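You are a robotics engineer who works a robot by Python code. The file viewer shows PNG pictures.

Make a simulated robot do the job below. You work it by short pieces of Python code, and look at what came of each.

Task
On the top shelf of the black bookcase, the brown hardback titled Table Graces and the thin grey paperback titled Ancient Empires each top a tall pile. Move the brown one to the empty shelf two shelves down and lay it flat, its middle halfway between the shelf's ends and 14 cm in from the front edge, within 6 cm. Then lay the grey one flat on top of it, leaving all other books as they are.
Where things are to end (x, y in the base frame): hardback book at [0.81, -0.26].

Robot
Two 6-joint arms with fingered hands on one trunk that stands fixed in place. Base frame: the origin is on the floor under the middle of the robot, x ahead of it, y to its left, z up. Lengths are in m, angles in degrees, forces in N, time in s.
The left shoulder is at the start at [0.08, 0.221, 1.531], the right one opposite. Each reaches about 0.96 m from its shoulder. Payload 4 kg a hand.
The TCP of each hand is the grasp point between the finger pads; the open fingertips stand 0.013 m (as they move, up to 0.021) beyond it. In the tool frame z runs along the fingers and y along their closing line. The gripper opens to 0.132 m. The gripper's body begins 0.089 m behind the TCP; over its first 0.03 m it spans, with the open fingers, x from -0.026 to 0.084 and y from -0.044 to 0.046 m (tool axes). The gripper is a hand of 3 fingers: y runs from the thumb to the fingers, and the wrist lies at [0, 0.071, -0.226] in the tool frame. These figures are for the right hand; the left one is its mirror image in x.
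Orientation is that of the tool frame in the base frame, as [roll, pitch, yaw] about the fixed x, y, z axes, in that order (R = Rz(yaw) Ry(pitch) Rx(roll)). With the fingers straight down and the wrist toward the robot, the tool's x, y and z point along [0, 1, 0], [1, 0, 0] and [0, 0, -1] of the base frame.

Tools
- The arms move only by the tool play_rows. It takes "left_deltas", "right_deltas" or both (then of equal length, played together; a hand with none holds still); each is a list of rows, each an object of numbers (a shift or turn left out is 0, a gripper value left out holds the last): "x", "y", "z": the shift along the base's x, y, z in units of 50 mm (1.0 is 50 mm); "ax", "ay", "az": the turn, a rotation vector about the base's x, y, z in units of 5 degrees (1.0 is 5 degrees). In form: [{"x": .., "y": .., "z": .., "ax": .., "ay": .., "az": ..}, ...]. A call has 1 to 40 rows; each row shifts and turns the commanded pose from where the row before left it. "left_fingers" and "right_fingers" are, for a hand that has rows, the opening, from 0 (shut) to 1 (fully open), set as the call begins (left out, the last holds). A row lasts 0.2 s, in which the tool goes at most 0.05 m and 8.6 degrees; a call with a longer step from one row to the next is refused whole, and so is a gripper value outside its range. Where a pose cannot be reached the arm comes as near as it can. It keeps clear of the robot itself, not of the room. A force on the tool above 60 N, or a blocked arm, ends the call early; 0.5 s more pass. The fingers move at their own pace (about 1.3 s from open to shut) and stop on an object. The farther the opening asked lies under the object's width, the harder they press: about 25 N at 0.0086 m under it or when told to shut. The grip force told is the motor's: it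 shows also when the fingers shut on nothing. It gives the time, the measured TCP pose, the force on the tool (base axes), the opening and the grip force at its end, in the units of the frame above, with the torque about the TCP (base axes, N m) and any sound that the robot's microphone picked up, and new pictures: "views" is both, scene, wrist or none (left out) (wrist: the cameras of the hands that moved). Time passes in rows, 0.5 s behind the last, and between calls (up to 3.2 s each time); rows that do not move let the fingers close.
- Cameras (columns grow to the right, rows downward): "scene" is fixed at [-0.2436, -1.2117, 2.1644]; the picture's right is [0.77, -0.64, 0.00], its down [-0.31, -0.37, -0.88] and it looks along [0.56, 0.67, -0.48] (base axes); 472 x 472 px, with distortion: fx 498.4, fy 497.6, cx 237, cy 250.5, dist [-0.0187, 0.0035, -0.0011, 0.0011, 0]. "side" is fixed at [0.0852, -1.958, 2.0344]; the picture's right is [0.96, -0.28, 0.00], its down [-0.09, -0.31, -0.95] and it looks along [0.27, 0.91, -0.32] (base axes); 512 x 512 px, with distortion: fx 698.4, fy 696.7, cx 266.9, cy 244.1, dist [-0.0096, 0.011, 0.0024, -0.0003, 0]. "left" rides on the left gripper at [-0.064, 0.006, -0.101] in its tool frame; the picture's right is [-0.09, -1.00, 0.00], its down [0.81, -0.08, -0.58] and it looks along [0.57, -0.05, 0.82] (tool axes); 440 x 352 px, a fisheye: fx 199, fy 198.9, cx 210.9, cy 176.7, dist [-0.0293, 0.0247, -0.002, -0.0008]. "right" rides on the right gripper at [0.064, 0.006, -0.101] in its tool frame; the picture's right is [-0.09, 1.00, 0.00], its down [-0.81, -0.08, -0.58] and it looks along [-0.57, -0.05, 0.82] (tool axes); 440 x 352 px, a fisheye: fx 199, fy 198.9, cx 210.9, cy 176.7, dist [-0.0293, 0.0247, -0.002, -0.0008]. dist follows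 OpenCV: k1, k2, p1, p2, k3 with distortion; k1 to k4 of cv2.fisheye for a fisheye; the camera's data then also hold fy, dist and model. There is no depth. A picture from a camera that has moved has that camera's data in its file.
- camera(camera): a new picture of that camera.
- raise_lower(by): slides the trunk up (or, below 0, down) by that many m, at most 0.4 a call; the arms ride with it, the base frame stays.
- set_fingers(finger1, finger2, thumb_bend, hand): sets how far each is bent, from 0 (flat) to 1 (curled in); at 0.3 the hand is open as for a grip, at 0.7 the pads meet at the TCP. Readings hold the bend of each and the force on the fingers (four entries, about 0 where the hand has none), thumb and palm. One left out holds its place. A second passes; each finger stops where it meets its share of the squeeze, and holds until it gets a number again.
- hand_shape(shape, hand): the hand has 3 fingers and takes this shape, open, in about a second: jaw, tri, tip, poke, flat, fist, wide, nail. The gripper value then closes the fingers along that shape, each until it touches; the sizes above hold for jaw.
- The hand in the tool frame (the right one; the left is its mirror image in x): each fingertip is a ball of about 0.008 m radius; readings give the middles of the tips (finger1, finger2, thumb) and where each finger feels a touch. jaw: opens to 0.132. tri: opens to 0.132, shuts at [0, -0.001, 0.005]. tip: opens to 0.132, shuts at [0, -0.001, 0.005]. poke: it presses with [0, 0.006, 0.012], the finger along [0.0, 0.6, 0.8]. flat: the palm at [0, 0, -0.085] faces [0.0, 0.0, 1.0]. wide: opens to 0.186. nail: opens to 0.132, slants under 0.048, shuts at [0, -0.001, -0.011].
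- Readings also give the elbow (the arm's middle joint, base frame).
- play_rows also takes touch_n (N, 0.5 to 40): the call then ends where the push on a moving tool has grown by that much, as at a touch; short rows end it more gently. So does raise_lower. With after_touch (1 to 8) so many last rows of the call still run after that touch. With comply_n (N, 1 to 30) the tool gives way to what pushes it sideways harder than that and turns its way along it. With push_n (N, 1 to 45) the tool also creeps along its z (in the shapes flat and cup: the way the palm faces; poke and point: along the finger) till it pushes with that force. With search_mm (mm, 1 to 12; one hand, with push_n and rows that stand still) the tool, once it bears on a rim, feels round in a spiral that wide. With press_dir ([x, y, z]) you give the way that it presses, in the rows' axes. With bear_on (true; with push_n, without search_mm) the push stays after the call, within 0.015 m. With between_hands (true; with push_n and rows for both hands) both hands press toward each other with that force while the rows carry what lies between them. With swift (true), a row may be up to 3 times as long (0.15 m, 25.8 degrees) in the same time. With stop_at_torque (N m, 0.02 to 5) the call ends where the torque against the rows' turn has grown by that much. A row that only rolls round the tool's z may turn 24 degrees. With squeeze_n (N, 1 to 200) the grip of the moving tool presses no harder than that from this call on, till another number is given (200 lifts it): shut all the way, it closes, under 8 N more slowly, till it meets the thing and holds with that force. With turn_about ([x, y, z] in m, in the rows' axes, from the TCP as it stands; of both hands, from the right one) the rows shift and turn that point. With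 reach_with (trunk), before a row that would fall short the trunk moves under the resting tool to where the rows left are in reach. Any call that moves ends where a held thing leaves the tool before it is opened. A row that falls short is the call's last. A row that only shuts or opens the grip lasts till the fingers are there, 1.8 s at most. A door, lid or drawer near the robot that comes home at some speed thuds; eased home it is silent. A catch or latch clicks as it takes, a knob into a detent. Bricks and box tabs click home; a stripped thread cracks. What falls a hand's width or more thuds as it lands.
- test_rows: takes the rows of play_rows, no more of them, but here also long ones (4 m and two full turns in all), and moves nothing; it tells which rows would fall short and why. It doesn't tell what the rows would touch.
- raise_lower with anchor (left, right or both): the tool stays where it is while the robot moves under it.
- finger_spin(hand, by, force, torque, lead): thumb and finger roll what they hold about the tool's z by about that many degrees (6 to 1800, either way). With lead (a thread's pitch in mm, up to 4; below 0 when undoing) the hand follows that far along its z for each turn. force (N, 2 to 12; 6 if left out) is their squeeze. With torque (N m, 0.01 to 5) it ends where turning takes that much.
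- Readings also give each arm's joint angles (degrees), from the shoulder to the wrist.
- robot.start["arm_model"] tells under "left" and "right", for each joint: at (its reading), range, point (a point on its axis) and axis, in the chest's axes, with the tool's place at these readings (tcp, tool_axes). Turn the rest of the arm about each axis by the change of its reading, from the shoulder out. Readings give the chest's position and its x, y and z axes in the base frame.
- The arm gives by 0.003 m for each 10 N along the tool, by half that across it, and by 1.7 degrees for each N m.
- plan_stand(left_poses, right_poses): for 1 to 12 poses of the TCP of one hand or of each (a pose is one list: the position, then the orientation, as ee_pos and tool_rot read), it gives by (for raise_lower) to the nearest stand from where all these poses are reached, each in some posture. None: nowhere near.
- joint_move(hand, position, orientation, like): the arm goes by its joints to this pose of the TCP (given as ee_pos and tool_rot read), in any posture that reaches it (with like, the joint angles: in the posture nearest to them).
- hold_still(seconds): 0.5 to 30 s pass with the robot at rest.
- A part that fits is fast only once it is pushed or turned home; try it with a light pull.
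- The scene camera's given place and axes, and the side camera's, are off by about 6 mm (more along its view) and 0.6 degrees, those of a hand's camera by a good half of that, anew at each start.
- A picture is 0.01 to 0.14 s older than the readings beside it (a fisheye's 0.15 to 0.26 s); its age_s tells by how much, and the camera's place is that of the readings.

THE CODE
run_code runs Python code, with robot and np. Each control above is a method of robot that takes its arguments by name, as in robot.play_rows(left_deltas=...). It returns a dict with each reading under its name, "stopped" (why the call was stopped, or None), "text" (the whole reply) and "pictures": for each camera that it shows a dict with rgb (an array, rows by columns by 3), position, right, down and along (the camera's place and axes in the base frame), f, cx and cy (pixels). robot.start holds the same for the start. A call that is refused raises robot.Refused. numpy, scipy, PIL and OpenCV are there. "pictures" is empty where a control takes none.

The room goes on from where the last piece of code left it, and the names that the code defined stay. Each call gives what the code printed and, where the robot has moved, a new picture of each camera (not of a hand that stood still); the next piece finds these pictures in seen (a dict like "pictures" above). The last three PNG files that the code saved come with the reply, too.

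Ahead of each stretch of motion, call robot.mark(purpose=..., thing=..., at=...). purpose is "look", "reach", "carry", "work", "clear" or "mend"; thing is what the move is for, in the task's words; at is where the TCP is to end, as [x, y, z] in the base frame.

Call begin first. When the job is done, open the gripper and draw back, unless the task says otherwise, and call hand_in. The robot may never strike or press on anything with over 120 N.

Request:
begin()

```text
The code runs in /workdir/runs/start0.
time_s: 0.0
left_ee_pos: [0.3649, 0.2215, 0.8012]
left_tool_rot: [-179.9, 0.0, 89.9]
left_contact_force: [-0.3, -0.5, -0.2]
left_wrist_torque: [0.0, 0.01, 0.02]
left_finger_gap: 0.1318
left_gripper_force: 0.0
left_shape: jaw
left_bend: [0.3, 0.3, 0.3]
left_finger forces: [0.1, 0.1, 0.0, 0.1, 0.0, 0.0]
left_fingertips: [[-0.0118, 0.0746, 0.0048], [0.0119, 0.0734, 0.0047], [0.0004, -0.0748, 0.0037]]
left_joint angles: [0.0, -0.7, 0.0, 75.1, 0.0, -114.4, 0.0]
left_elbow: [0.1111, 0.2201, 1.1596]
right_ee_pos: [0.3633, -0.2222, 0.802]
right_tool_rot: [-179.8, 0.0, 90.0]
right_contact_force: [0.0, 0.3, -0.8]
right_wrist_torque: [-0.02, 0.01, 0.02]
right_finger_gap: 0.132
right_gripper_force: 0.0
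right_shape: jaw
right_bend: [0.3, 0.3, 0.3]
right_finger forces: [0.0, 0.0, 0.1, 0.0, 0.0, 0.1]
right_fingertips: [[0.0119, 0.0742, 0.0057], [-0.0125, 0.0746, 0.0048], [0.0004, -0.075, 0.0044]]
right_joint angles: [0.0, -0.7, 0.0, 75.3, 0.0, -114.5, 0.0]
right_elbow: [0.112, -0.2211, 1.1527]
trunk travel left (down, up): [-0.784, 0.056]
chest position: [0.0021, -0.0004, 1.5311]
chest axes: [[1.0, 0.0, -0.0016], [0.0, 1.0, 0.0], [0.0016, 0.0, 1.0]]
at 0 s; pictures: scene, right, left, side
```

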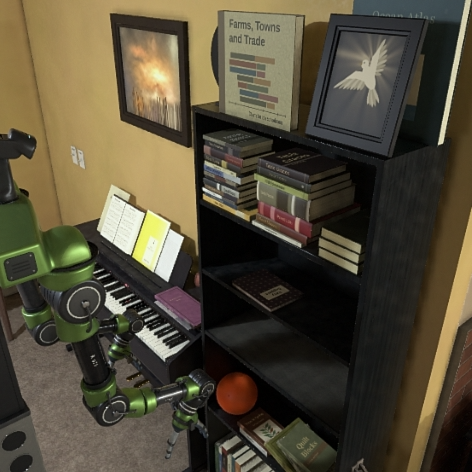

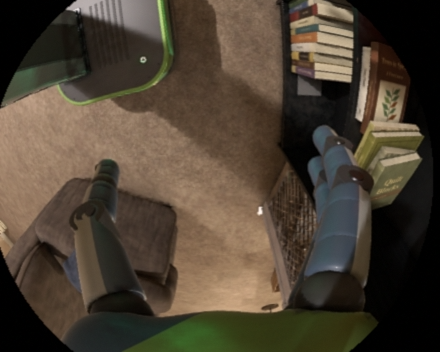

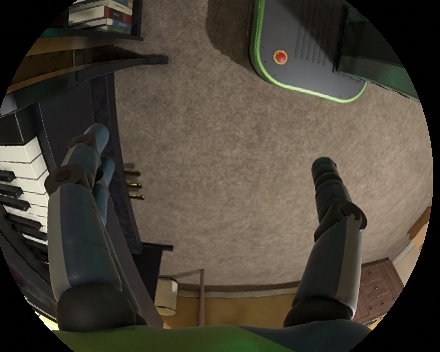

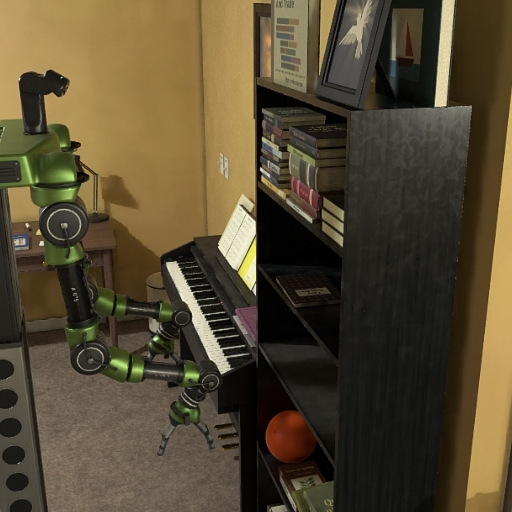

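```python
import cv2, numpy as np
from PIL import Image
S=robot.start
print(S.keys())
for k,v in S['pictures'].items():
    print(k,{a:(b if a!='rgb' else b.shape) for a,b in v.items()})
print(S['arm_model'])
def crop(img,x0,y0,x1,y1,s,name,gamma=0.7,grid=10):
    a=img[y0:y1,x0:x1].astype(float)/255
    a=(a**gamma*255).astype(np.uint8)
    b=cv2.resize(a,None,fx=s,fy=s,interpolation=cv2.INTER_CUBIC)
    if grid:
        for x in range((x0//grid+1)*grid,x1,grid):
            X=int((x-x0+0.5)*s); cv2.line(b,(X,0),(X,8),(255,255,0),1); cv2.putText(b,str(x),(X-12,20),0,0.35,(255,255,0),1)
        for y in range((y0//grid+1)*grid,y1,grid):
            Y=int((y-y0+0.5)*s); cv2.line(b,(0,Y),(8,Y),(255,255,0),1); cv2.putText(b,str(y),(10,Y+4),0,0.35,(255,255,0),1)
    Image.fromarray(b).save(name)
crop(S['pictures']['scene']['rgb'],185,95,385,295,5,'a.png')
crop(S['pictures']['side']['rgb'],240,70,380,270,6,'b.png')
crop(S['pictures']['scene']['rgb'],170,230,400,472,4,'c.png',0.5)
```

```text
dict_keys(['stopped', 'text', 'time_s', 'left_ee_pos', 'left_tool_rot', 'left_contact_force', 'left_wrist_torque', 'left_finger_gap', 'left_gripper_force', 'left_shape', 'left_bend', 'left_finger forces', 'left_fingertips', 'left_joint angles', 'left_elbow', 'right_ee_pos', 'right_tool_rot', 'right_contact_force', 'right_wrist_torque', 'right_finger_gap', 'right_gripper_force', 'right_shape', 'right_bend', 'right_finger forces', 'right_fingertips', 'right_joint angles', 'right_elbow', 'trunk travel left (down, up)', 'chest position', 'chest axes', 'pictures', 'arm_model'])
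scene {'position': array([-0.2436, -1.2117,  2.1644]), 'right': array([ 0.7688, -0.6394,  0.    ]), 'down': array([-0.3065, -0.3685, -0.8776]), 'along': array([ 0.5612,  0.6748, -0.4793]), 'f': 498.4, 'cx': 237.0, 'cy': 250.5, 'fy': 497.6, 'dist': array([-0.0187,  0.0035, -0.0011,  0.0011,  0.    ]), 'model': 'radial', 'age_s': 0.104, 'rgb': (472, 472, 3)}
right {'position': array([ 0.3698, -0.1561,  0.904 ]), 'right': array([ 9.957e-01, -9.230e-02, -6.000e-04]), 'down': array([-0.0751, -0.8145,  0.5752]), 'along': array([-0.0535, -0.5727, -0.818 ]), 'f': 199.0, 'cx': 210.9, 'cy': 176.7, 'fy': 198.9, 'dist': array([-0.0293,  0.0247, -0.002 , -0.0008]), 'model': 'fisheye', 'age_s': 0.218, 'rgb': (352, 440, 3)}
left {'position': array([0.3696, 0.1569, 0.9016]), 'right': array([-9.957e-01, -9.300e-02, -1.000e-04]), 'down': array([-0.0761,  0.8145,  0.575 ]), 'along': array([-0.0535,  0.5726, -0.8181]), 'f': 199.0, 'cx': 210.9, 'cy': 176.7, 'fy': 198.9, 'dist': array([-0.0293,  0.0247, -0.002 , -0.0008]), 'model': 'fisheye', 'age_s': 0.22, 'rgb': (352, 440, 3)}
side {'position': array([ 0.0852, -1.958 ,  2.0344]), 'right': array([ 0.9595, -0.2817,  0.    ]), 'down': array([-0.0912, -0.3107, -0.9461]), 'along': array([ 0.2666,  0.9078, -0.3238]), 'f': 698.4, 'cx': 266.9, 'cy': 244.1, 'fy': 696.7, 'dist': array([-0.0096,  0.011 ,  0.0024, -0.0003,  0.    ]), 'model': 'radial', 'age_s': 0.099, 'rgb': (512, 512, 3)}
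{'left': {'at': [0.0, -0.66, 0.0, 75.14, 0.0, -114.44, 0.0], 'range': [[-107.0, 107.0], [-66.0, 124.0], [0.0, 0.0], [2.0, 147.0], [-164.0, 164.0], [-115.0, 115.0], [-172.0, 172.0]], 'point': [[0.0773, 0.2208, 0.1039], [0.0775, 0.2208, 0.0003], [0.0764, 0.2208, -0.1122], [0.1117, 0.2208, -0.3751], [0.2071, 0.2208, -0.4408], [0.4313, 0.2208, -0.5026], [0.3864, 0.2208, -0.5564]], 'axis': [[-0.0016, 0.0, 1.0], [0.0, -1.0, 0.0], [0.0, 0.0, 0.0], [0.0, -1.0, 0.0], [-0.964, 0.0, 0.266], [0.0, -1.0, 0.0], [0.641, 0.0, 0.7676]], 'slides': [False, False, False, False, False, False, False], 'tcp': [0.3611, 0.2208, -0.7284], 'tool_axes': [[0.0, 1.0, 0.0], [1.0, 0.0, 0.0024], [0.0024, 0.0, -1.0]]}, 'right': {'at': [0.0, -0.72, 0.0, 75.26, 0.0, -114.5, 0.0], 'range': [[-107.0, 107.0], [-66.0, 124.0], [0.0, 0.0], [2.0, 147.0], [-164.0, 164.0], [-115.0, 115.0], [-172.0, 172.0]], 'point': [[0.0773, -0.2208, 0.1039], [0.0775, -0.2208, 0.0003], [0.0763, -0.2208, -0.1122], [0.1113, -0.2208, -0.3751], [0.2068, -0.2208, -0.4407], [0.4311, -0.2208, -0.5023], [0.3862, -0.2208, -0.5561]], 'axis': [[0.0016, 0.0, -1.0], [0.0, -1.0, 0.0], [0.0, 0.0, 0.0], [0.0, -1.0, 0.0], [0.9643, 0.0, -0.265], [0.0, -1.0, 0.0001], [-0.6409, 0.0, -0.7676]], 'slides': [False, False, False, False, False, False, False], 'tcp': [0.3609, -0.2208, -0.7281], 'tool_axes': [[0.0, 1.0, -0.0001], [1.0, 0.0, 0.0024], [0.0024, -0.0001, -1.0]]}}
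at 0 s; pictures: a.png, b.png, c.png
```

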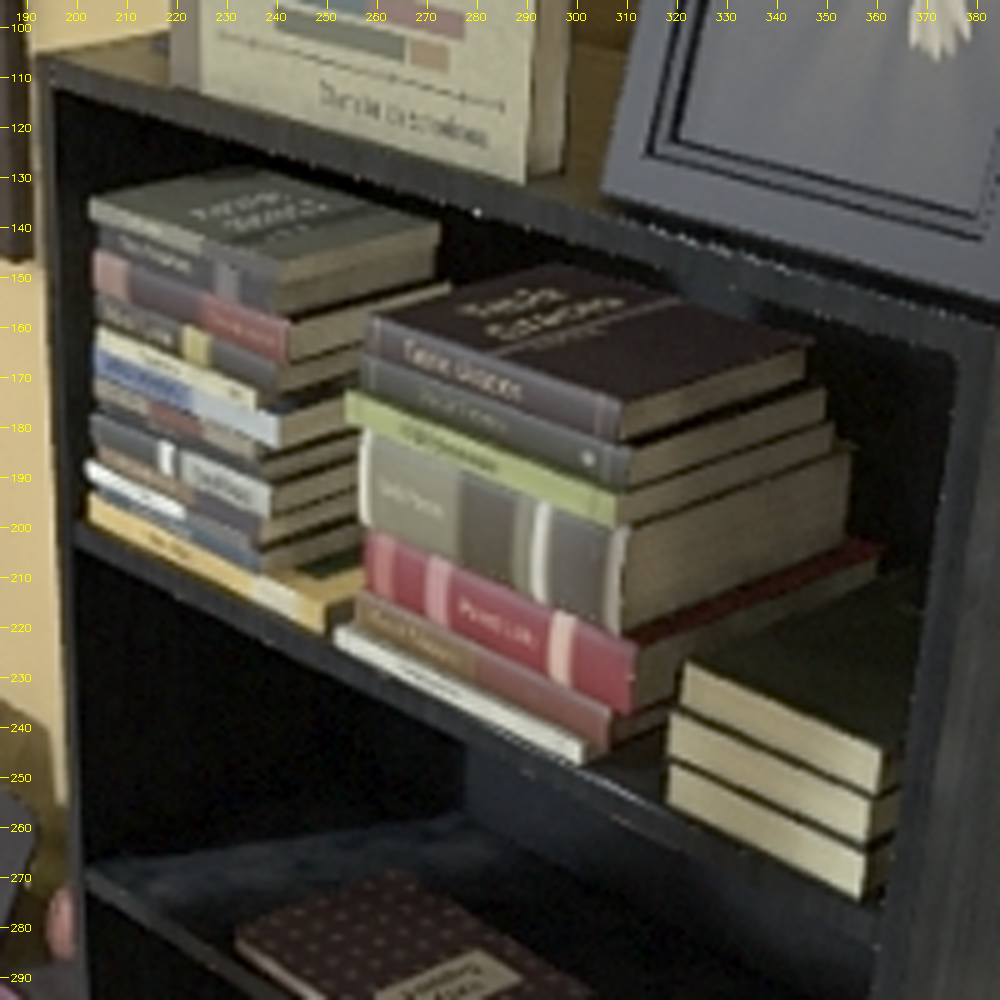

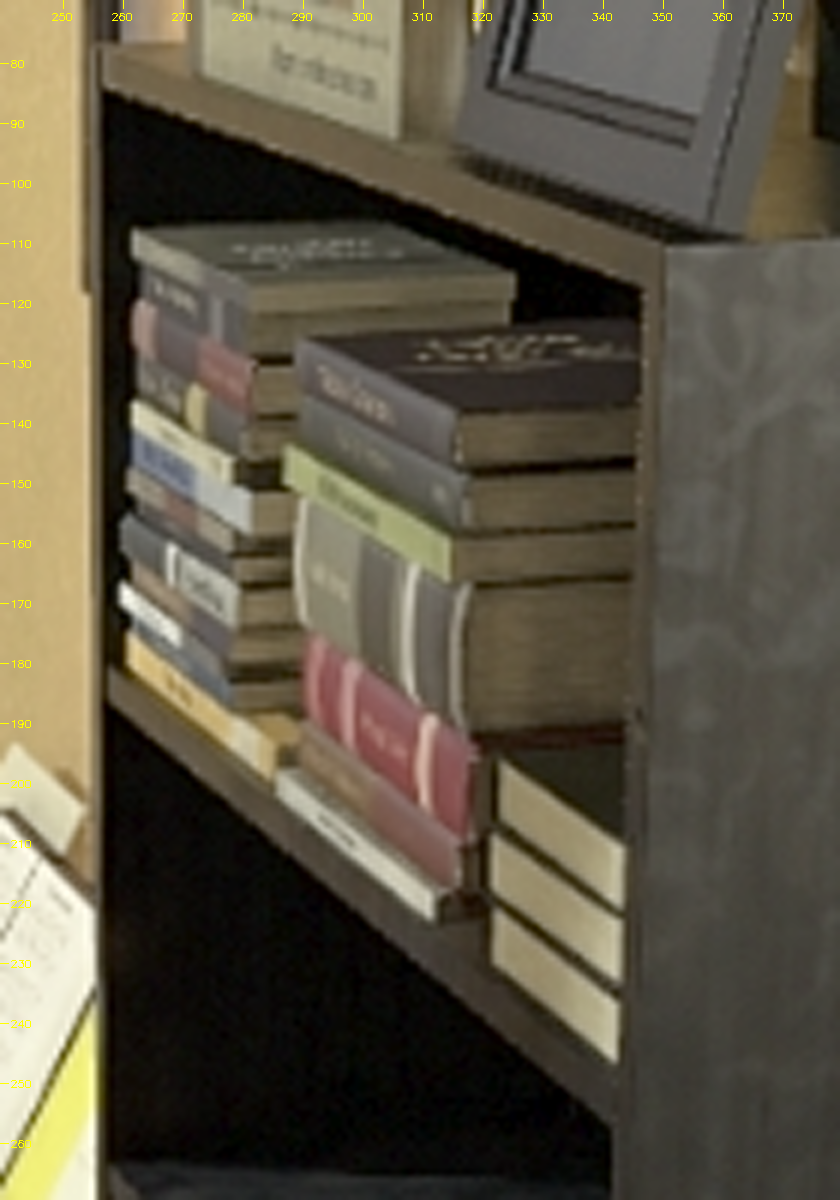

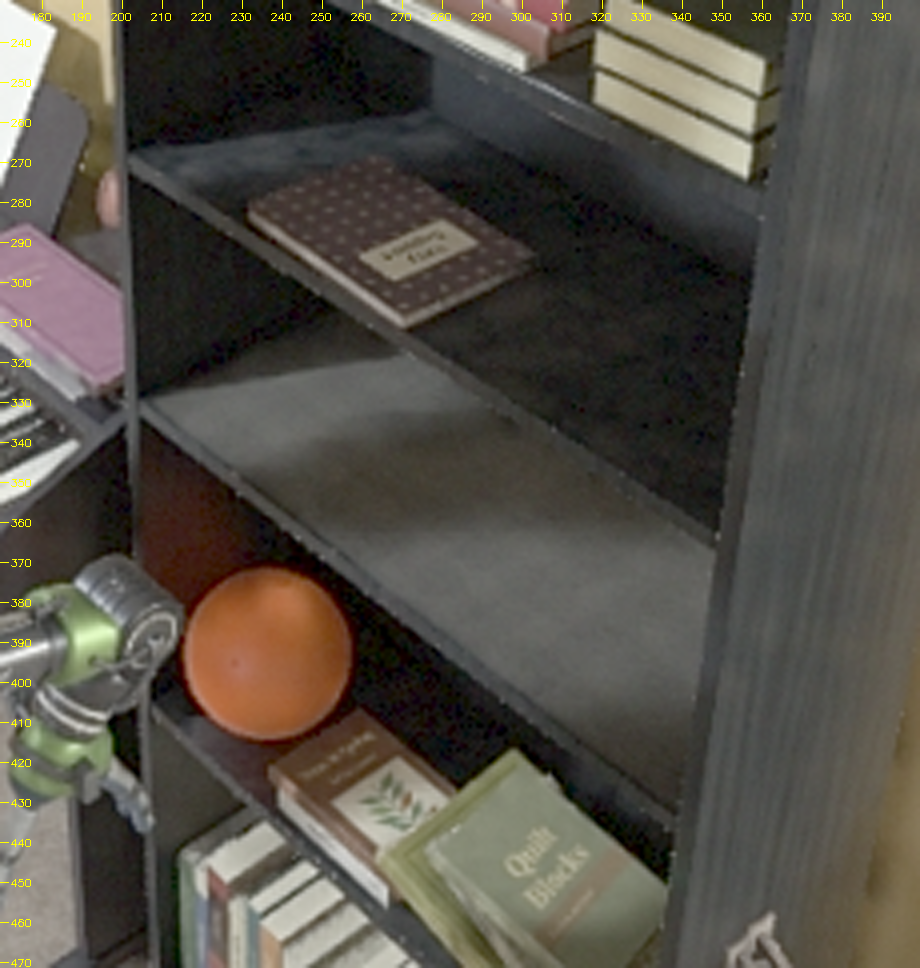

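```python
def avg(cam,n=8):
    ps=[robot.camera(camera=cam)['pictures'][cam] for i in range(n)]
    p=dict(ps[-1]); p['rgb']=np.mean([q['rgb'].astype(float) for q in ps],0).round().astype(np.uint8); return p
SC=avg('scene'); SD=avg('side')
def ray(c,u,v):
    K=np.array([[c['f'],0,c['cx']],[0,c['fy'],c['cy']],[0,0,1.]])
    pt=np.array([[[u,v]]],float)
    if c['model']=='fisheye': n=cv2.fisheye.undistortPoints(pt,K,np.array(c['dist'],float))[0,0]
    else: n=cv2.undistortPoints(pt,K,np.array(c['dist'],float))[0,0]
    d=n[0]*np.array(c['right'])+n[1]*np.array(c['down'])+np.array(c['along'])
    return np.array(c['position']),d/np.linalg.norm(d)
def proj(c,P):
    P=np.atleast_2d(np.array(P,float))-np.array(c['position'])
    Q=np.stack([P@c['right'],P@c['down'],P@c['along']],1)
    K=np.array([[c['f'],0,c['cx']],[0,c['fy'],c['cy']],[0,0,1.]])
    if c['model']=='fisheye':
        r=np.hypot(Q[:,0],Q[:,1]); th=np.arctan2(r,Q[:,2]); k=c['dist']
        td=th*(1+k[0]*th**2+k[1]*th**4+k[2]*th**6+k[3]*th**8)
        return np.stack([c['f']*td*Q[:,0]/r+c['cx'],c['fy']*td*Q[:,1]/r+c['cy']],1)
    return cv2.projectPoints(Q,np.zeros(3),np.zeros(3),K,np.array(c['dist'],float))[0][:,0]
def tri(*obs):
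    A=np.zeros((3,3));b=np.zeros(3);R=[]
    for c,u,v in obs:
        o,d=ray(c,u,v);M=np.eye(3)-np.outer(d,d);A+=M;b+=M@o;R.append((o,M))
    P=np.linalg.solve(A,b)
    return P.round(4),[round(float(np.linalg.norm(M@(P-o))),4) for o,M in R]
def onplane(c,u,v,ax,val):
    o,d=ray(c,u,v);t=(val-o[ax])/d[ax];return (o+t*d).round(4)
crop(SC['rgb'],190,100,290,230,8,'a.png',0.6,5)
crop(SC['rgb'],245,135,385,280,7,'b.png',0.6,5)
crop(SD['rgb'],250,70,360,230,7,'c.png',0.6,5)
```

```text
at 0 s; pictures: a.png, b.png, c.png
```

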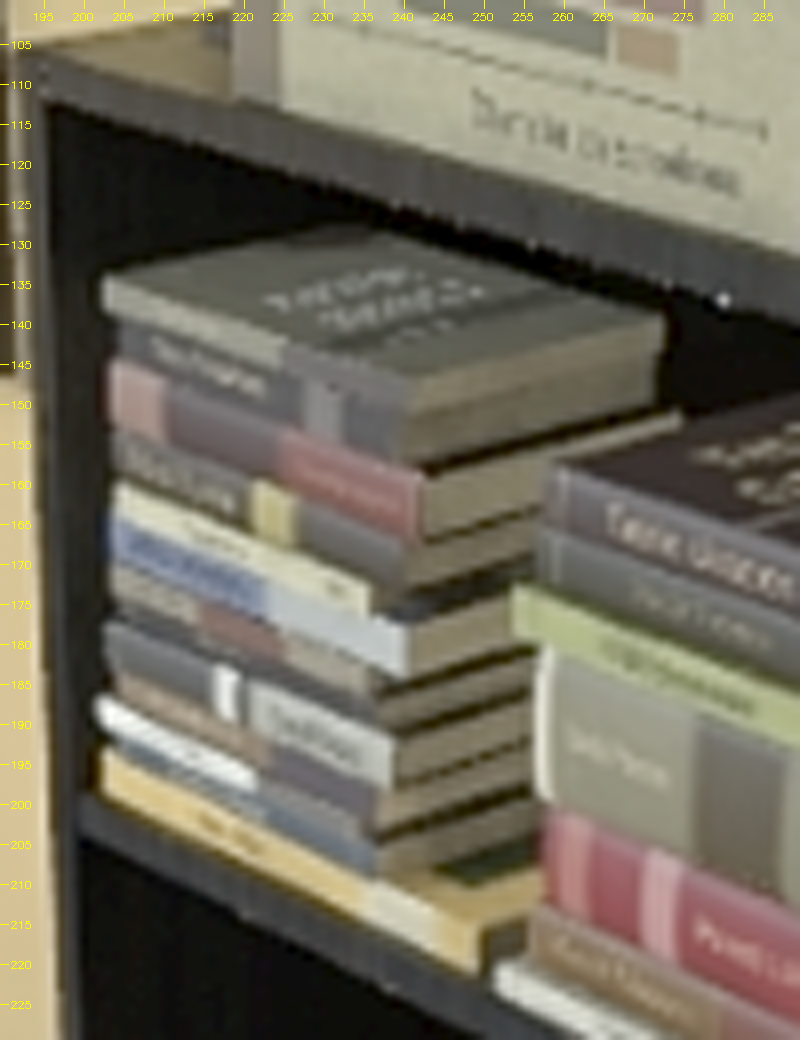

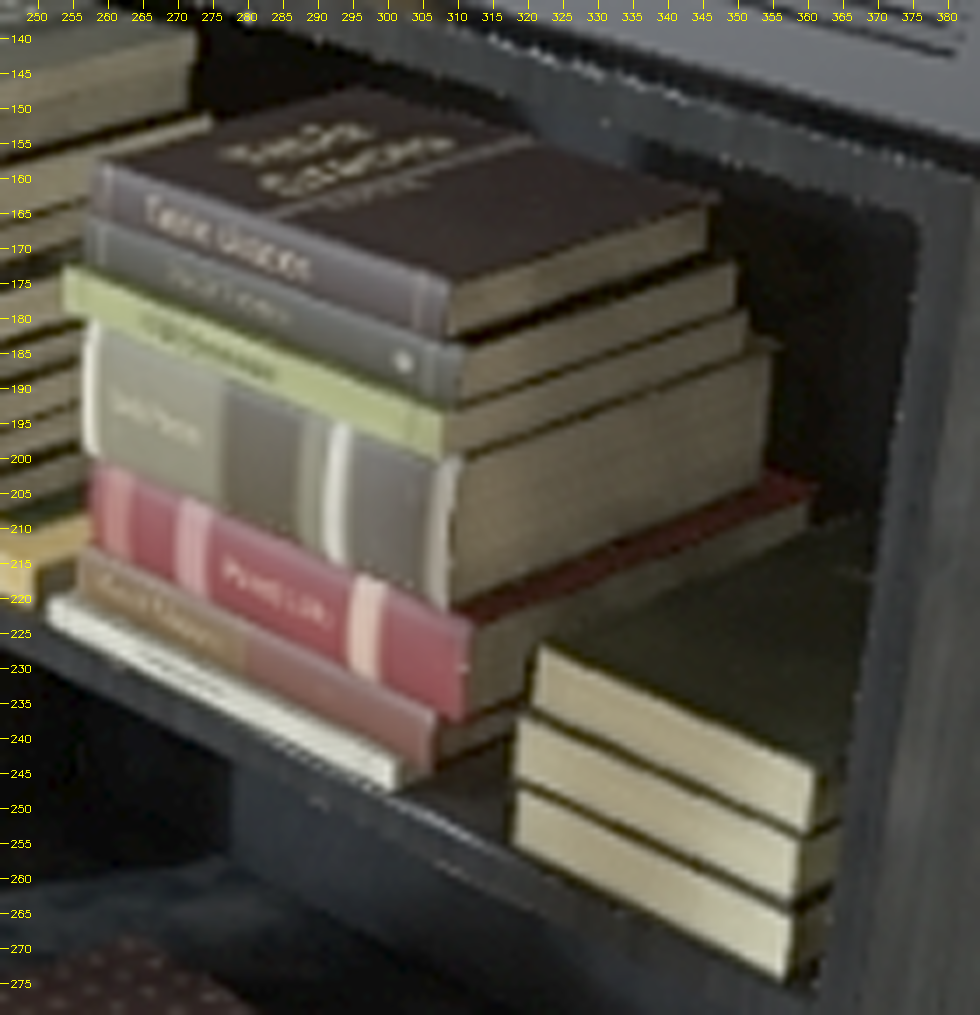

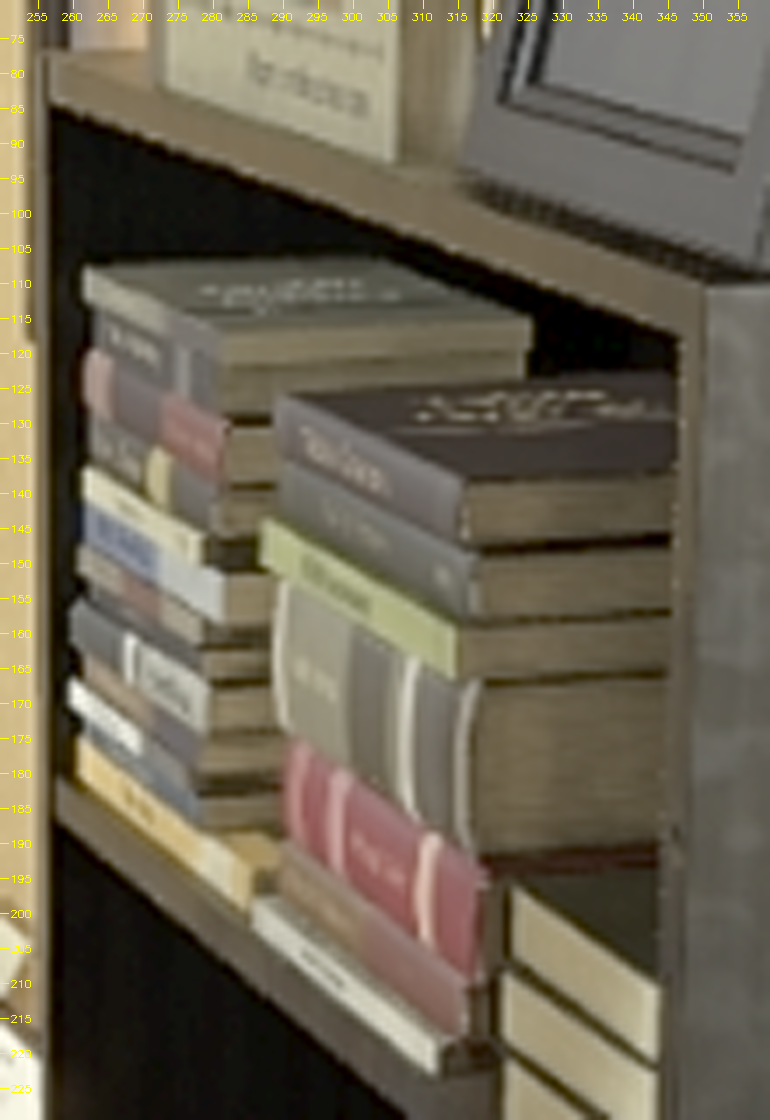

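```python
pts={'brown FL top':((257.5,157.5),(289,126)),'brown FR top':((308.5,174.5),(315.5,137.5)),'brown FR bot':((308.5,183.5),(315.5,147.5)),
'grey FL top':((202.5,133.7),(261.7,107.7)),'grey FR top':((240.5,147),(281,116)),'grey BR top':((272.5,138.7),(325.5,114.7)),'grey BL top':((234,127.5),(303,106.3)),
'green FL top':((253.7,172.5),(286.8,143.5)),'green FR top':((307.7,193.5),(315,159.3)),
'white FL top':((251.3,219.5),(286,197.5)),'white FR bot':((301.3,247.5),(312.3,223)),
'3books TL':((321.5,226.5),(322.7,196)),
'case inner TL':((195.5,111.5),(256.8,84)),'case inner TR':((375.7,165.5),(346.5,117.5)),
'shelf1 left':((199.5,198.5),(257.5,180)),
}
for k,(a,b) in pts.items(): print(k,*tri((SC,*a),(SD,*b)))
crop(SD['rgb'],245,230,385,512,4,'a.png',0.45,10)
crop(SC['rgb'],185,240,385,472,5,'b.png',0.45,10)
crop(SD['rgb'],330,70,490,200,6,'c.png',0.6,10)
```

```text
brown FL top [ 0.6531 -0.2238  1.7336] [0.0037, 0.0037]
brown FR top [ 0.6582 -0.4104  1.7352] [0.0038, 0.0038]
brown FR bot [ 0.6579 -0.4128  1.7118] [0.0037, 0.0037]
grey FL top [0.6511 0.029  1.7476] [0.0043, 0.0043]
grey FR top [ 0.6533 -0.1513  1.748 ] [0.0053, 0.0053]
grey BR top [ 0.7847 -0.1443  1.7457] [0.0045, 0.0045]
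grey BL top [0.78   0.0321 1.7454] [0.0052, 0.0052]
green FL top [ 0.6524 -0.2097  1.6856] [0.003, 0.003]
green FR top [ 0.6576 -0.4125  1.6838] [0.003, 0.003]
white FL top [ 0.6545 -0.2002  1.5347] [0.0028, 0.0028]
white FR bot [ 0.6578 -0.4033  1.522 ] [0.0023, 0.0023]
3books TL [ 0.6601 -0.4649  1.6073] [0.0017, 0.0017]
case inner TL [0.642  0.0489 1.8139] [0.0047, 0.0047]
case inner TR [ 0.6534 -0.606   1.8113] [0.0036, 0.0036]
shelf1 left [0.6422 0.046  1.5271] [0.0032, 0.0032]
at 0 s; pictures: a.png, b.png, c.png
```

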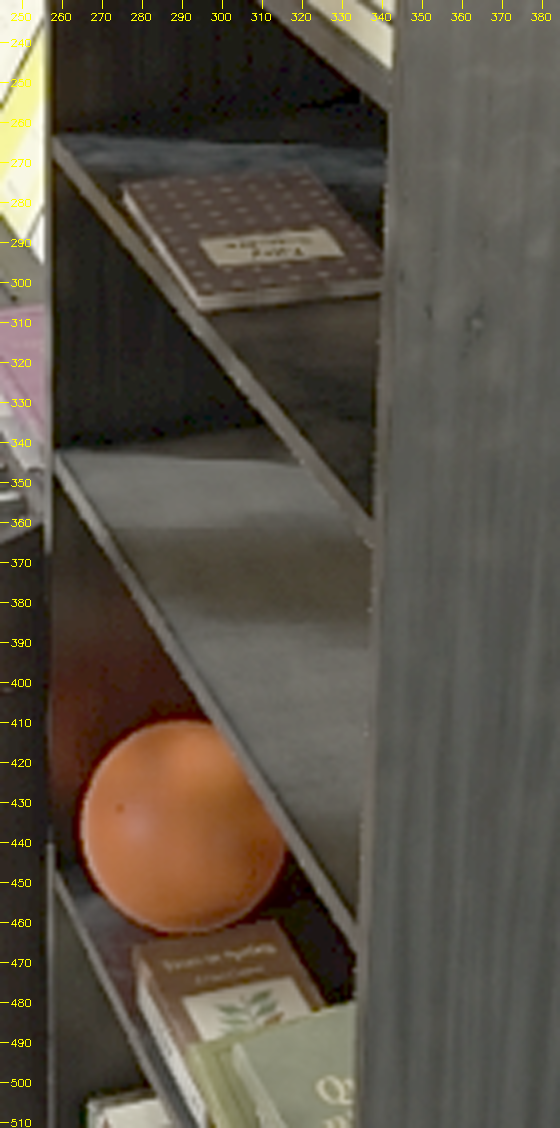

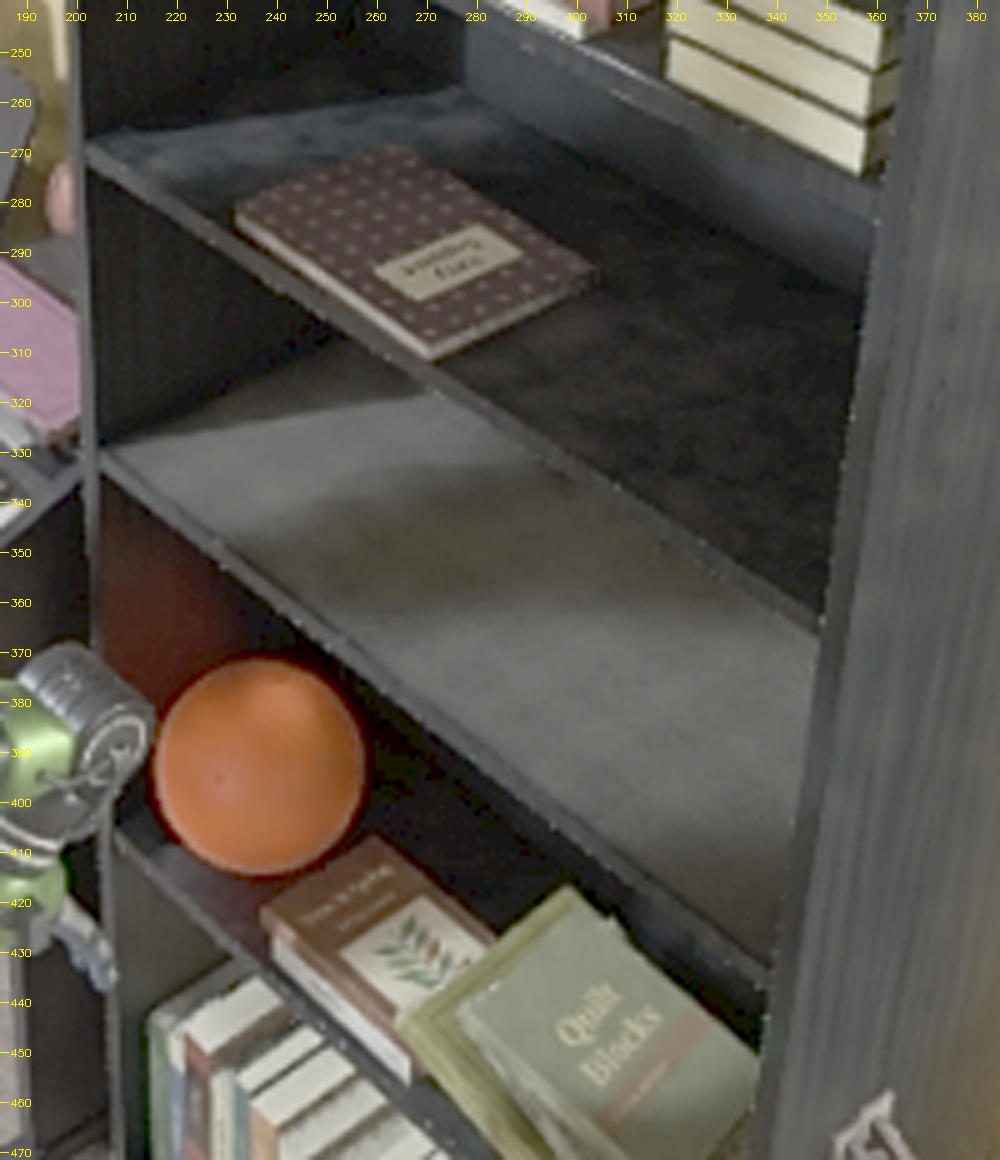

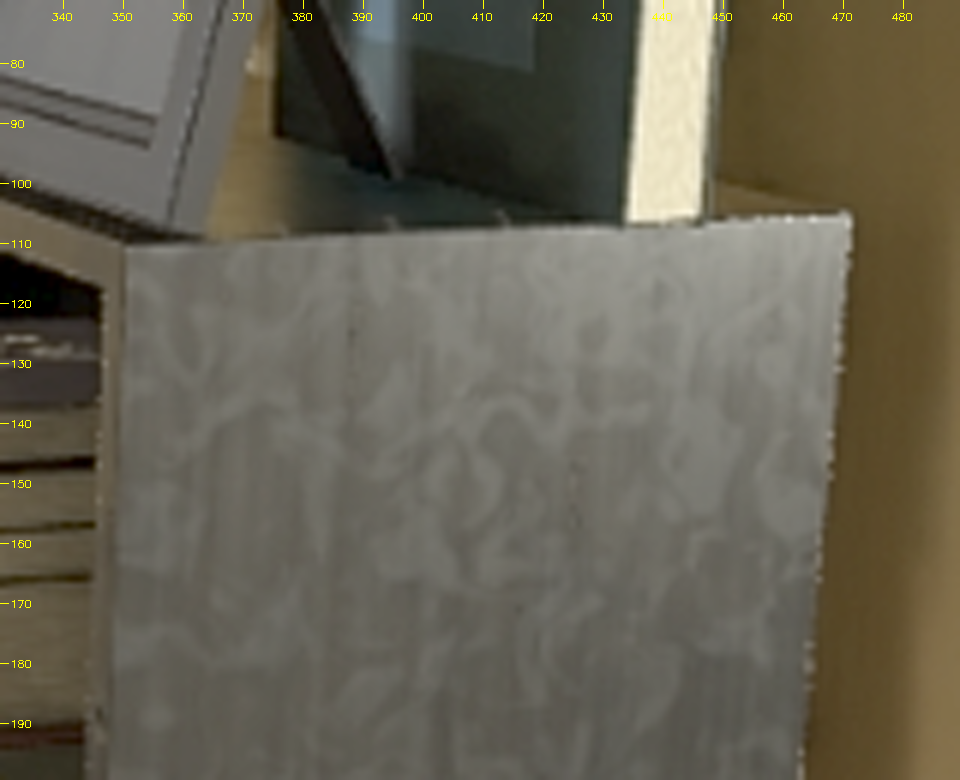

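```python
pts={'shelf2 left top':((202.5,268),(258,263)),'shelf3 left top':((205,329),(258.5,342)),
'shelf2 right':((348.5,364),(338,361)),'shelf3 right top':((339,433),(334,464)),
'dots FL':((231.7,280.5),(275,276)),'dots FR':((271,309),(294.5,304)),'dots BL':((264,268.5),(321,272)),
'ball':((236.5,392.7),(291.3,436)),
}
for k,(a,b) in pts.items(): print(k,*tri((SC,*a),(SD,*b)))
print('brown BR',onplane(SC,347.5,162.5,2,1.734),'BL',onplane(SC,296.5,147,2,1.734))
print('case back', onplane(SD,471.5,105,1,-0.62), onplane(SD,350,110.5,1,-0.62))
from scipy.spatial.transform import Rotation as Rot
def Rm(rpy): return Rot.from_euler('xyz',rpy,degrees=True).as_matrix()
def tips(r,h): return np.array(r[h+'_ee_pos'])+np.array(r[h+'_fingertips'])@Rm(r[h+'_tool_rot']).T
def overlay(c,P,box,s,name,g=0.6):
    x0,y0,x1,y1=box
    a=(c['rgb'][y0:y1,x0:x1]/255.)**g*255
    b=cv2.resize(a.astype(np.uint8),None,fx=s,fy=s,interpolation=cv2.INTER_CUBIC)
    for u,v in proj(c,P): cv2.circle(b,(int((u-x0+.5)*s),int((v-y0+.5)*s)),3,(255,0,0),-1)
    Image.fromarray(b).save(name)
T=np.vstack([tips(S,'right'),tips(S,'left')])
print(proj(SC,T),proj(SD,T))
overlay(SC,T,(90,320,230,472),6,'a.png'); overlay(SD,T,(120,320,240,470),6,'b.png')
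```

```text
shelf2 left top [0.6433 0.0464 1.2571] [0.0019, 0.0019]
shelf3 left top [0.6468 0.0525 0.9765] [0.0003, 0.0003]
shelf2 right [ 0.655  -0.6061  1.2449] [0.0011, 0.0011]
shelf3 right top [ 0.6595 -0.6027  0.9613] [0.0046, 0.0046]
dots FL [ 0.6551 -0.103   1.2695] [0.0, 0.0]
dots FR [ 0.6497 -0.3026  1.2635] [0.0, 0.0]
dots BL [ 0.7979 -0.1094  1.2674] [0.0019, 0.0019]
ball [ 0.7385 -0.0274  0.6464] [0.0003, 0.0003]
brown BR [ 0.8001 -0.4173  1.734 ] BL [ 0.7959 -0.2325  1.734 ]
case back [ 0.9396 -0.62    1.832 ] [ 0.6561 -0.62    1.831 ]
[[203.25954208 430.71791927]
 [207.58932183 434.83036948]
 [168.56345269 455.50135243]
 [141.61596081 366.58386058]
 [138.37905074 363.61464031]
 [106.24501838 381.34089112]] [[215.06950271 444.02857259]
 [216.97078559 448.46817955]
 [165.622983   454.36017431]
 [190.0973543  375.95568351]
 [188.56221334 372.76528094]
 [147.03841106 379.96634577]]
at 0 s; pictures: a.png, b.png
```

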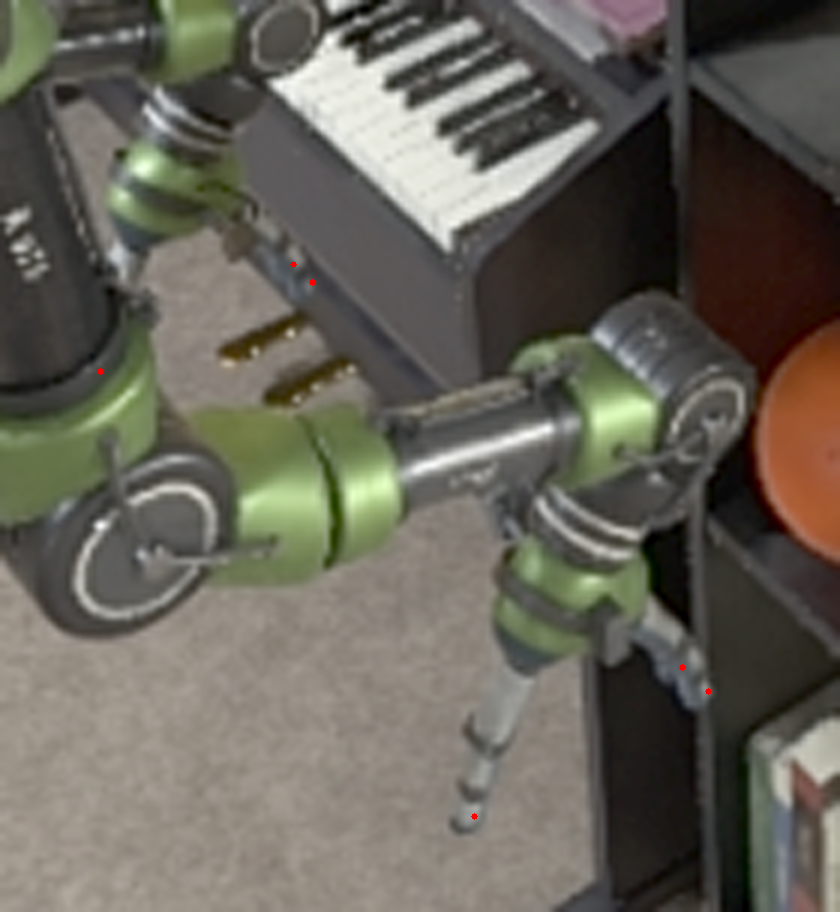

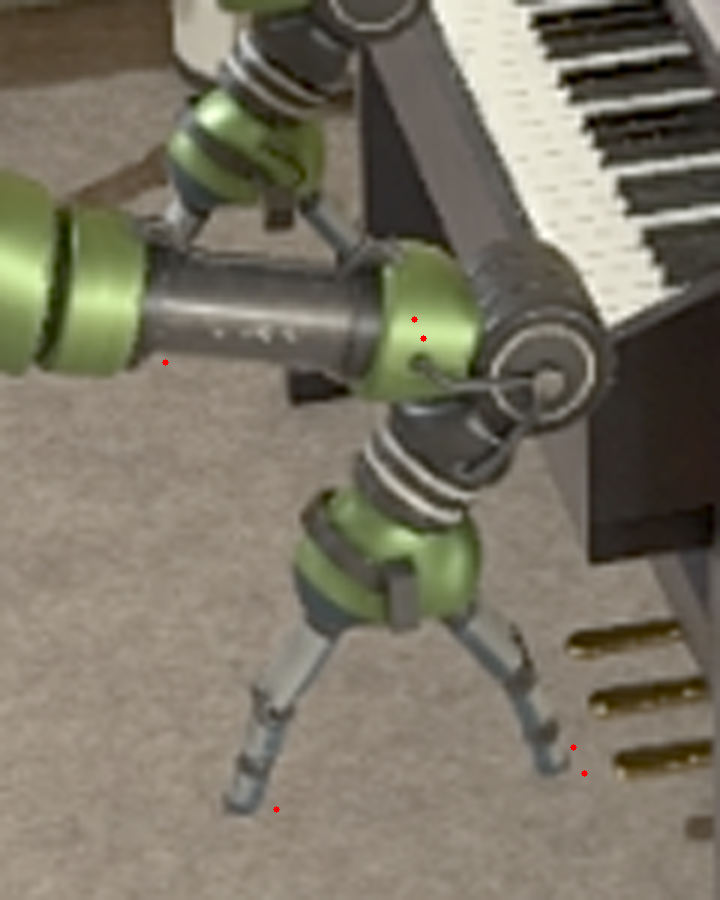

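```python
from scipy.optimize import least_squares
AM=S['arm_model']
def fk(h,q,chest=(0.0021,-0.0004,1.5311),allp=False):
    m=AM[h];R=np.eye(3);t=np.zeros(3);P=[]
    for i in range(7):
        a=np.array(m['axis'][i]);p=np.array(m['point'][i])
        P.append(R@p+t+chest)
        if i==2: continue
        Ri=Rot.from_rotvec(a/np.linalg.norm(a)*np.radians(q[i]-m['at'][i])).as_matrix()
        t=R@(p-Ri@p)+t;R=R@Ri
    pos=R@np.array(m['tcp'])+t+chest;Rt=R@np.array(m['tool_axes']).T
    return (pos,Rt,np.array(P)) if allp else (pos,Rt)
IDX=[0,1,3,4,5,6]
def ik(h,pos,R,q0,chest=(0.0021,-0.0004,1.5311),lim=True):
    rg=np.array(AM[h]['range'])[IDX]
    def f(x):
        q=np.zeros(7);q[IDX]=x;p,Rt=fk(h,q,chest)
        return np.r_[(p-pos)*100,Rot.from_matrix(Rt@R.T).as_rotvec()*20]
    x0=np.clip(np.array(q0,float)[IDX],rg[:,0]+.1,rg[:,1]-.1)
    r=least_squares(f,x0,bounds=(rg[:,0],rg[:,1])) if lim else least_squares(f,np.array(q0,float)[IDX])
    q=np.zeros(7);q[IDX]=r.x;return q,np.linalg.norm(r.fun)
def thumbup(pitch,yaw):
    R0=np.array([[0,-1,0],[0,0,-1],[1,0,0]],float).T
    return Rot.from_euler('z',yaw,degrees=True).as_matrix()@Rot.from_euler('y',pitch,degrees=True).as_matrix()@R0
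def fingup(pitch,yaw): return thumbup(pitch,yaw)@np.diag([-1,-1,1.])
np.set_printoptions(precision=3,suppress=True,linewidth=150)
rng=np.random.default_rng(0)
def allik(h,pos,R,chest=(0.0021,-0.0004,1.5311)):
    out=[]
    for s5,s6,s7 in [(20,-60,150),(-20,-60,-150),(150,60,20),(-150,60,-20),(0,-60,0),(20,60,150),(-20,60,-150),(150,-60,20),(-150,-60,-20)]:
        q,e=ik(h,np.array(pos),R,[0,40,0,80,s5,s6,s7],chest)
        if e<0.1 and not any(np.abs(q-o).max()<2 for o in out): out.append(q.round(0))
    return out
for name,pos,pit in [('brown drag',[0.69,-0.30,1.675],30),('brown pinch',[0.655,-0.30,1.72],0),('brown put',[0.655,-0.26,0.985],5),('grey drag',[0.69,-0.044,1.69],30),('grey pinch',[0.655,-0.044,1.74],0),('grey put',[0.725,-0.26,1.0],25)]:
    print(name,'fingers up',allik('right',pos,fingup(pit,0)))
    for yaw in (-25,0,25):
        print('  ',yaw,[list(map(int,q)) for q in allik('right',pos,thumbup(pit,yaw))])
```

```text
brown drag fingers up []
   -25 [[-3, 62, 0, 116, 152, 78, 1]]
   0 []
   25 [[24, 63, 0, 109, -130, 75, -7]]
brown pinch fingers up []
   -25 [[-3, 48, 0, 127, 150, 46, 3]]
   0 []
   25 [[25, 50, 0, 120, 58, -44, 169], [25, 50, 0, 120, -122, 44, -11]]
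brown put fingers up [array([  6.,  -2.,   0.,  85.,   7., -38., -10.])]
   -25 [[-9, 14, 0, 38, 28, 80, 153], [-9, 14, 0, 38, -152, -80, -27]]
   0 []
   25 [[20, 19, 0, 29, 144, -87, 32], [20, 19, 0, 29, -36, 87, -148]]
grey drag fingers up []
   -25 [[-34, 67, 0, 98, -63, -73, -166], [-34, 67, 0, 98, 117, 73, 14]]
   0 [[-25, 64, 0, 111, 155, 76, 2]]
   25 []
grey pinch fingers up []
   -25 [[-36, 55, 0, 109, -75, -44, -160], [-36, 55, 0, 109, 105, 44, 20]]
   0 [[-27, 52, 0, 122, 151, 45, 4]]
   25 []
grey put fingers up [array([  5.,  14.,   0.,  79.,   2., -68.,  -5.])]
   -25 [[-8, 13, 0, 58, 46, 47, 135], [-8, 13, 0, 58, -134, -47, -45]]
   0 [[5, 9, 0, 64, -10, 32, -170]]
   25 [[18, 17, 0, 53, 127, -55, 51], [18, 17, 0, 53, -53, 55, -129]]
at 0 s; pictures: none, as the robot has not moved
```

```python
shared={'brown FL top':((257.5,157.5),(289,126)),'brown FR top':((308.5,174.5),(315.5,137.5)),'brown FR bot':((308.5,183.5),(315.5,147.5)),
'grey FL top':((202.5,133.7),(261.7,107.7)),'grey FR top':((240.5,147),(281,116)),'grey FR bot':((240.5,151.3),(281,121)),'grey BR top':((272.5,138.7),(325.5,114.7)),'grey BL top':((234,127.5),(303,106.3)),
'green FL top':((253.7,172.5),(286.8,143.5)),'green FR top':((307.7,193.5),(315,159.3)),
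'white FL top':((251.3,219.5),(286,197.5)),'white FR bot':((301.3,247.5),(312.3,223)),
'3books TL':((321.5,226.5),(322.7,196)),
'case TL':((195.5,111.5),(256.8,84)),'case TR':((375.7,165.5),(346.5,117.5)),'shelf1 left':((199.5,198.5),(257.5,180)),
'shelf2 left':((202.5,268),(258,263)),'shelf3 left':((205,329),(258.5,342)),'shelf2 right':((348.5,364),(338,361)),
'dots FL':((231.7,280.5),(275,276)),'dots FR':((271,309),(294.5,304)),'ball':((236.5,392.7),(291.3,436))}
known=[(0,T[2],(167.3,456.3)),(0,T[1],(205.3,435.3)),(0,T[0],(201,431.3)),(1,T[2],(159.8,453.3)),(1,T[1],(211.3,447)),(0,T[3],(139.5,367.5))]
def adj(c,x):
    c=dict(c);R=Rot.from_rotvec(np.radians(x[:3])).as_matrix()
    for k in('right','down','along'): c[k]=R@c[k]
    c['position']=c['position']+x[3:6];return c
def calib():
    names=list(shared);P0=np.array([tri((SC,*shared[n][0]),(SD,*shared[n][1]))[0] for n in names])
    def f(x):
        cs=[adj(SC,x[:6]),adj(SD,x[6:12])];P=x[12:].reshape(-1,3);r=[]
        for i in(0,1): r+=list(((proj(cs[i],P)-np.array([shared[n][i] for n in names]))/0.6).ravel())
        for i,X,uv in known: r+=list((proj(cs[i],X)[0]-uv)/0.7)
        for o in(0,6): r+=list(x[o:o+3]/0.4)+list(x[o+3:o+6]/0.005)
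        D=dict(zip(names,P))
        r+=[(D['case TL'][2]-D['case TR'][2])/0.002,(D['case TL'][0]-D['shelf3 left'][0])/0.003,(D['case TL'][1]-D['shelf3 left'][1])/0.004]
        return np.array(r)
    s=least_squares(f,np.r_[np.zeros(12),P0.ravel()],x_scale=np.r_[[1,1,1,.01,.01,.01]*2,np.full(P0.size,.01)])
    print(s.x[:12],'cost',s.cost)
    return adj(SC,s.x[:6]),adj(SD,s.x[6:12]),dict(zip(names,s.x[12:].reshape(-1,3)))
SC2,SD2,D=calib()
for k,v in D.items(): print(k,v)
HP=np.array([[0,-.084,.01],[0,.084,.01],[0.02,.084,.01],[-.02,.084,.01],[0,0,.02],[.084,0,-.089],[.084,0,-.12],[-.028,0,-.1]])
q0=np.array(S['right_joint angles'])
def sim(qa,qb,n=21):
    o=[]
    for s in np.linspace(0,1,n):
        p,R,P=fk('right',qa+(qb-qa)*s,allp=True);H=p+HP@R.T
        o.append([*p,max(H[:,0].max(),P[5,0]+.06)])
    return np.array(o)
for pos,pit in [([0.58,-0.26,1.68],35),([0.5,-0.24,1.66],35),([0.46,-0.22,1.62],40)]:
    qq=allik('right',pos,thumbup(pit,-25));print(pos,qq)
    if qq: print(sim(q0,qq[0],9))
```

```text
[ 0.088  0.014 -0.328 -0.002 -0.005  0.005 -0.143  0.011 -0.438  0.003  0.004 -0.003] cost 6.845740545465475
brown FL top [ 0.675 -0.212  1.727]
brown FR top [ 0.677 -0.405  1.73 ]
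brown FR bot [ 0.677 -0.407  1.706]
grey FL top [0.678 0.051 1.74 ]
grey FR top [ 0.677 -0.136  1.741]
grey FR bot [ 0.677 -0.136  1.728]
grey BR top [ 0.808 -0.133  1.74 ]
grey BL top [0.807 0.05  1.738]
green FL top [ 0.675 -0.197  1.678]
green FR top [ 0.676 -0.407  1.678]
white FL top [ 0.677 -0.188  1.525]
white FR bot [ 0.676 -0.398  1.514]
3books TL [ 0.678 -0.461  1.601]
case TL [0.669 0.072 1.807]
case TR [ 0.669 -0.606  1.808]
shelf1 left [0.669 0.069 1.515]
shelf2 left [0.669 0.067 1.241]
shelf3 left [0.671 0.071 0.957]
shelf2 right [ 0.669 -0.606  1.237]
dots FL [ 0.678 -0.088  1.255]
dots FR [ 0.669 -0.295  1.252]
ball [ 0.762 -0.014  0.625]
[0.58, -0.26, 1.68] [array([-11.,  66.,   0., 130., -36., -98., 171.]), array([-11.,  66.,   0., 130., 144.,  98.,  -9.])]
[[ 0.364 -0.221  0.803  0.493]
 [ 0.505 -0.262  0.895  0.591]
 [ 0.607 -0.293  1.022  0.677]
 [ 0.663 -0.31   1.161  0.702]
 [ 0.679 -0.316  1.293  0.723]
 [ 0.668 -0.31   1.407  0.735]
 [ 0.645 -0.296  1.505  0.726]
 [ 0.616 -0.277  1.593  0.69 ]
 [ 0.579 -0.258  1.682  0.63 ]]
[0.5, -0.24, 1.66] [array([ -19.,   66.,    0.,  142.,  -46., -105.,  160.]), array([-19.,  66.,   0., 142., 134., 105., -20.])]
[[ 0.364 -0.221  0.803  0.493]
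 [ 0.51  -0.258  0.905  0.595]
 [ 0.612 -0.28   1.044  0.683]
 [ 0.662 -0.29   1.195  0.699]
 [ 0.664 -0.29   1.335  0.701]
 [ 0.635 -0.284  1.448  0.701]
 [ 0.592 -0.272  1.535  0.673]
 [ 0.547 -0.256  1.602  0.621]
 [ 0.501 -0.242  1.662  0.552]]
[0.46, -0.22, 1.62] []
at 0 s; pictures: none, as the robot has not moved
```

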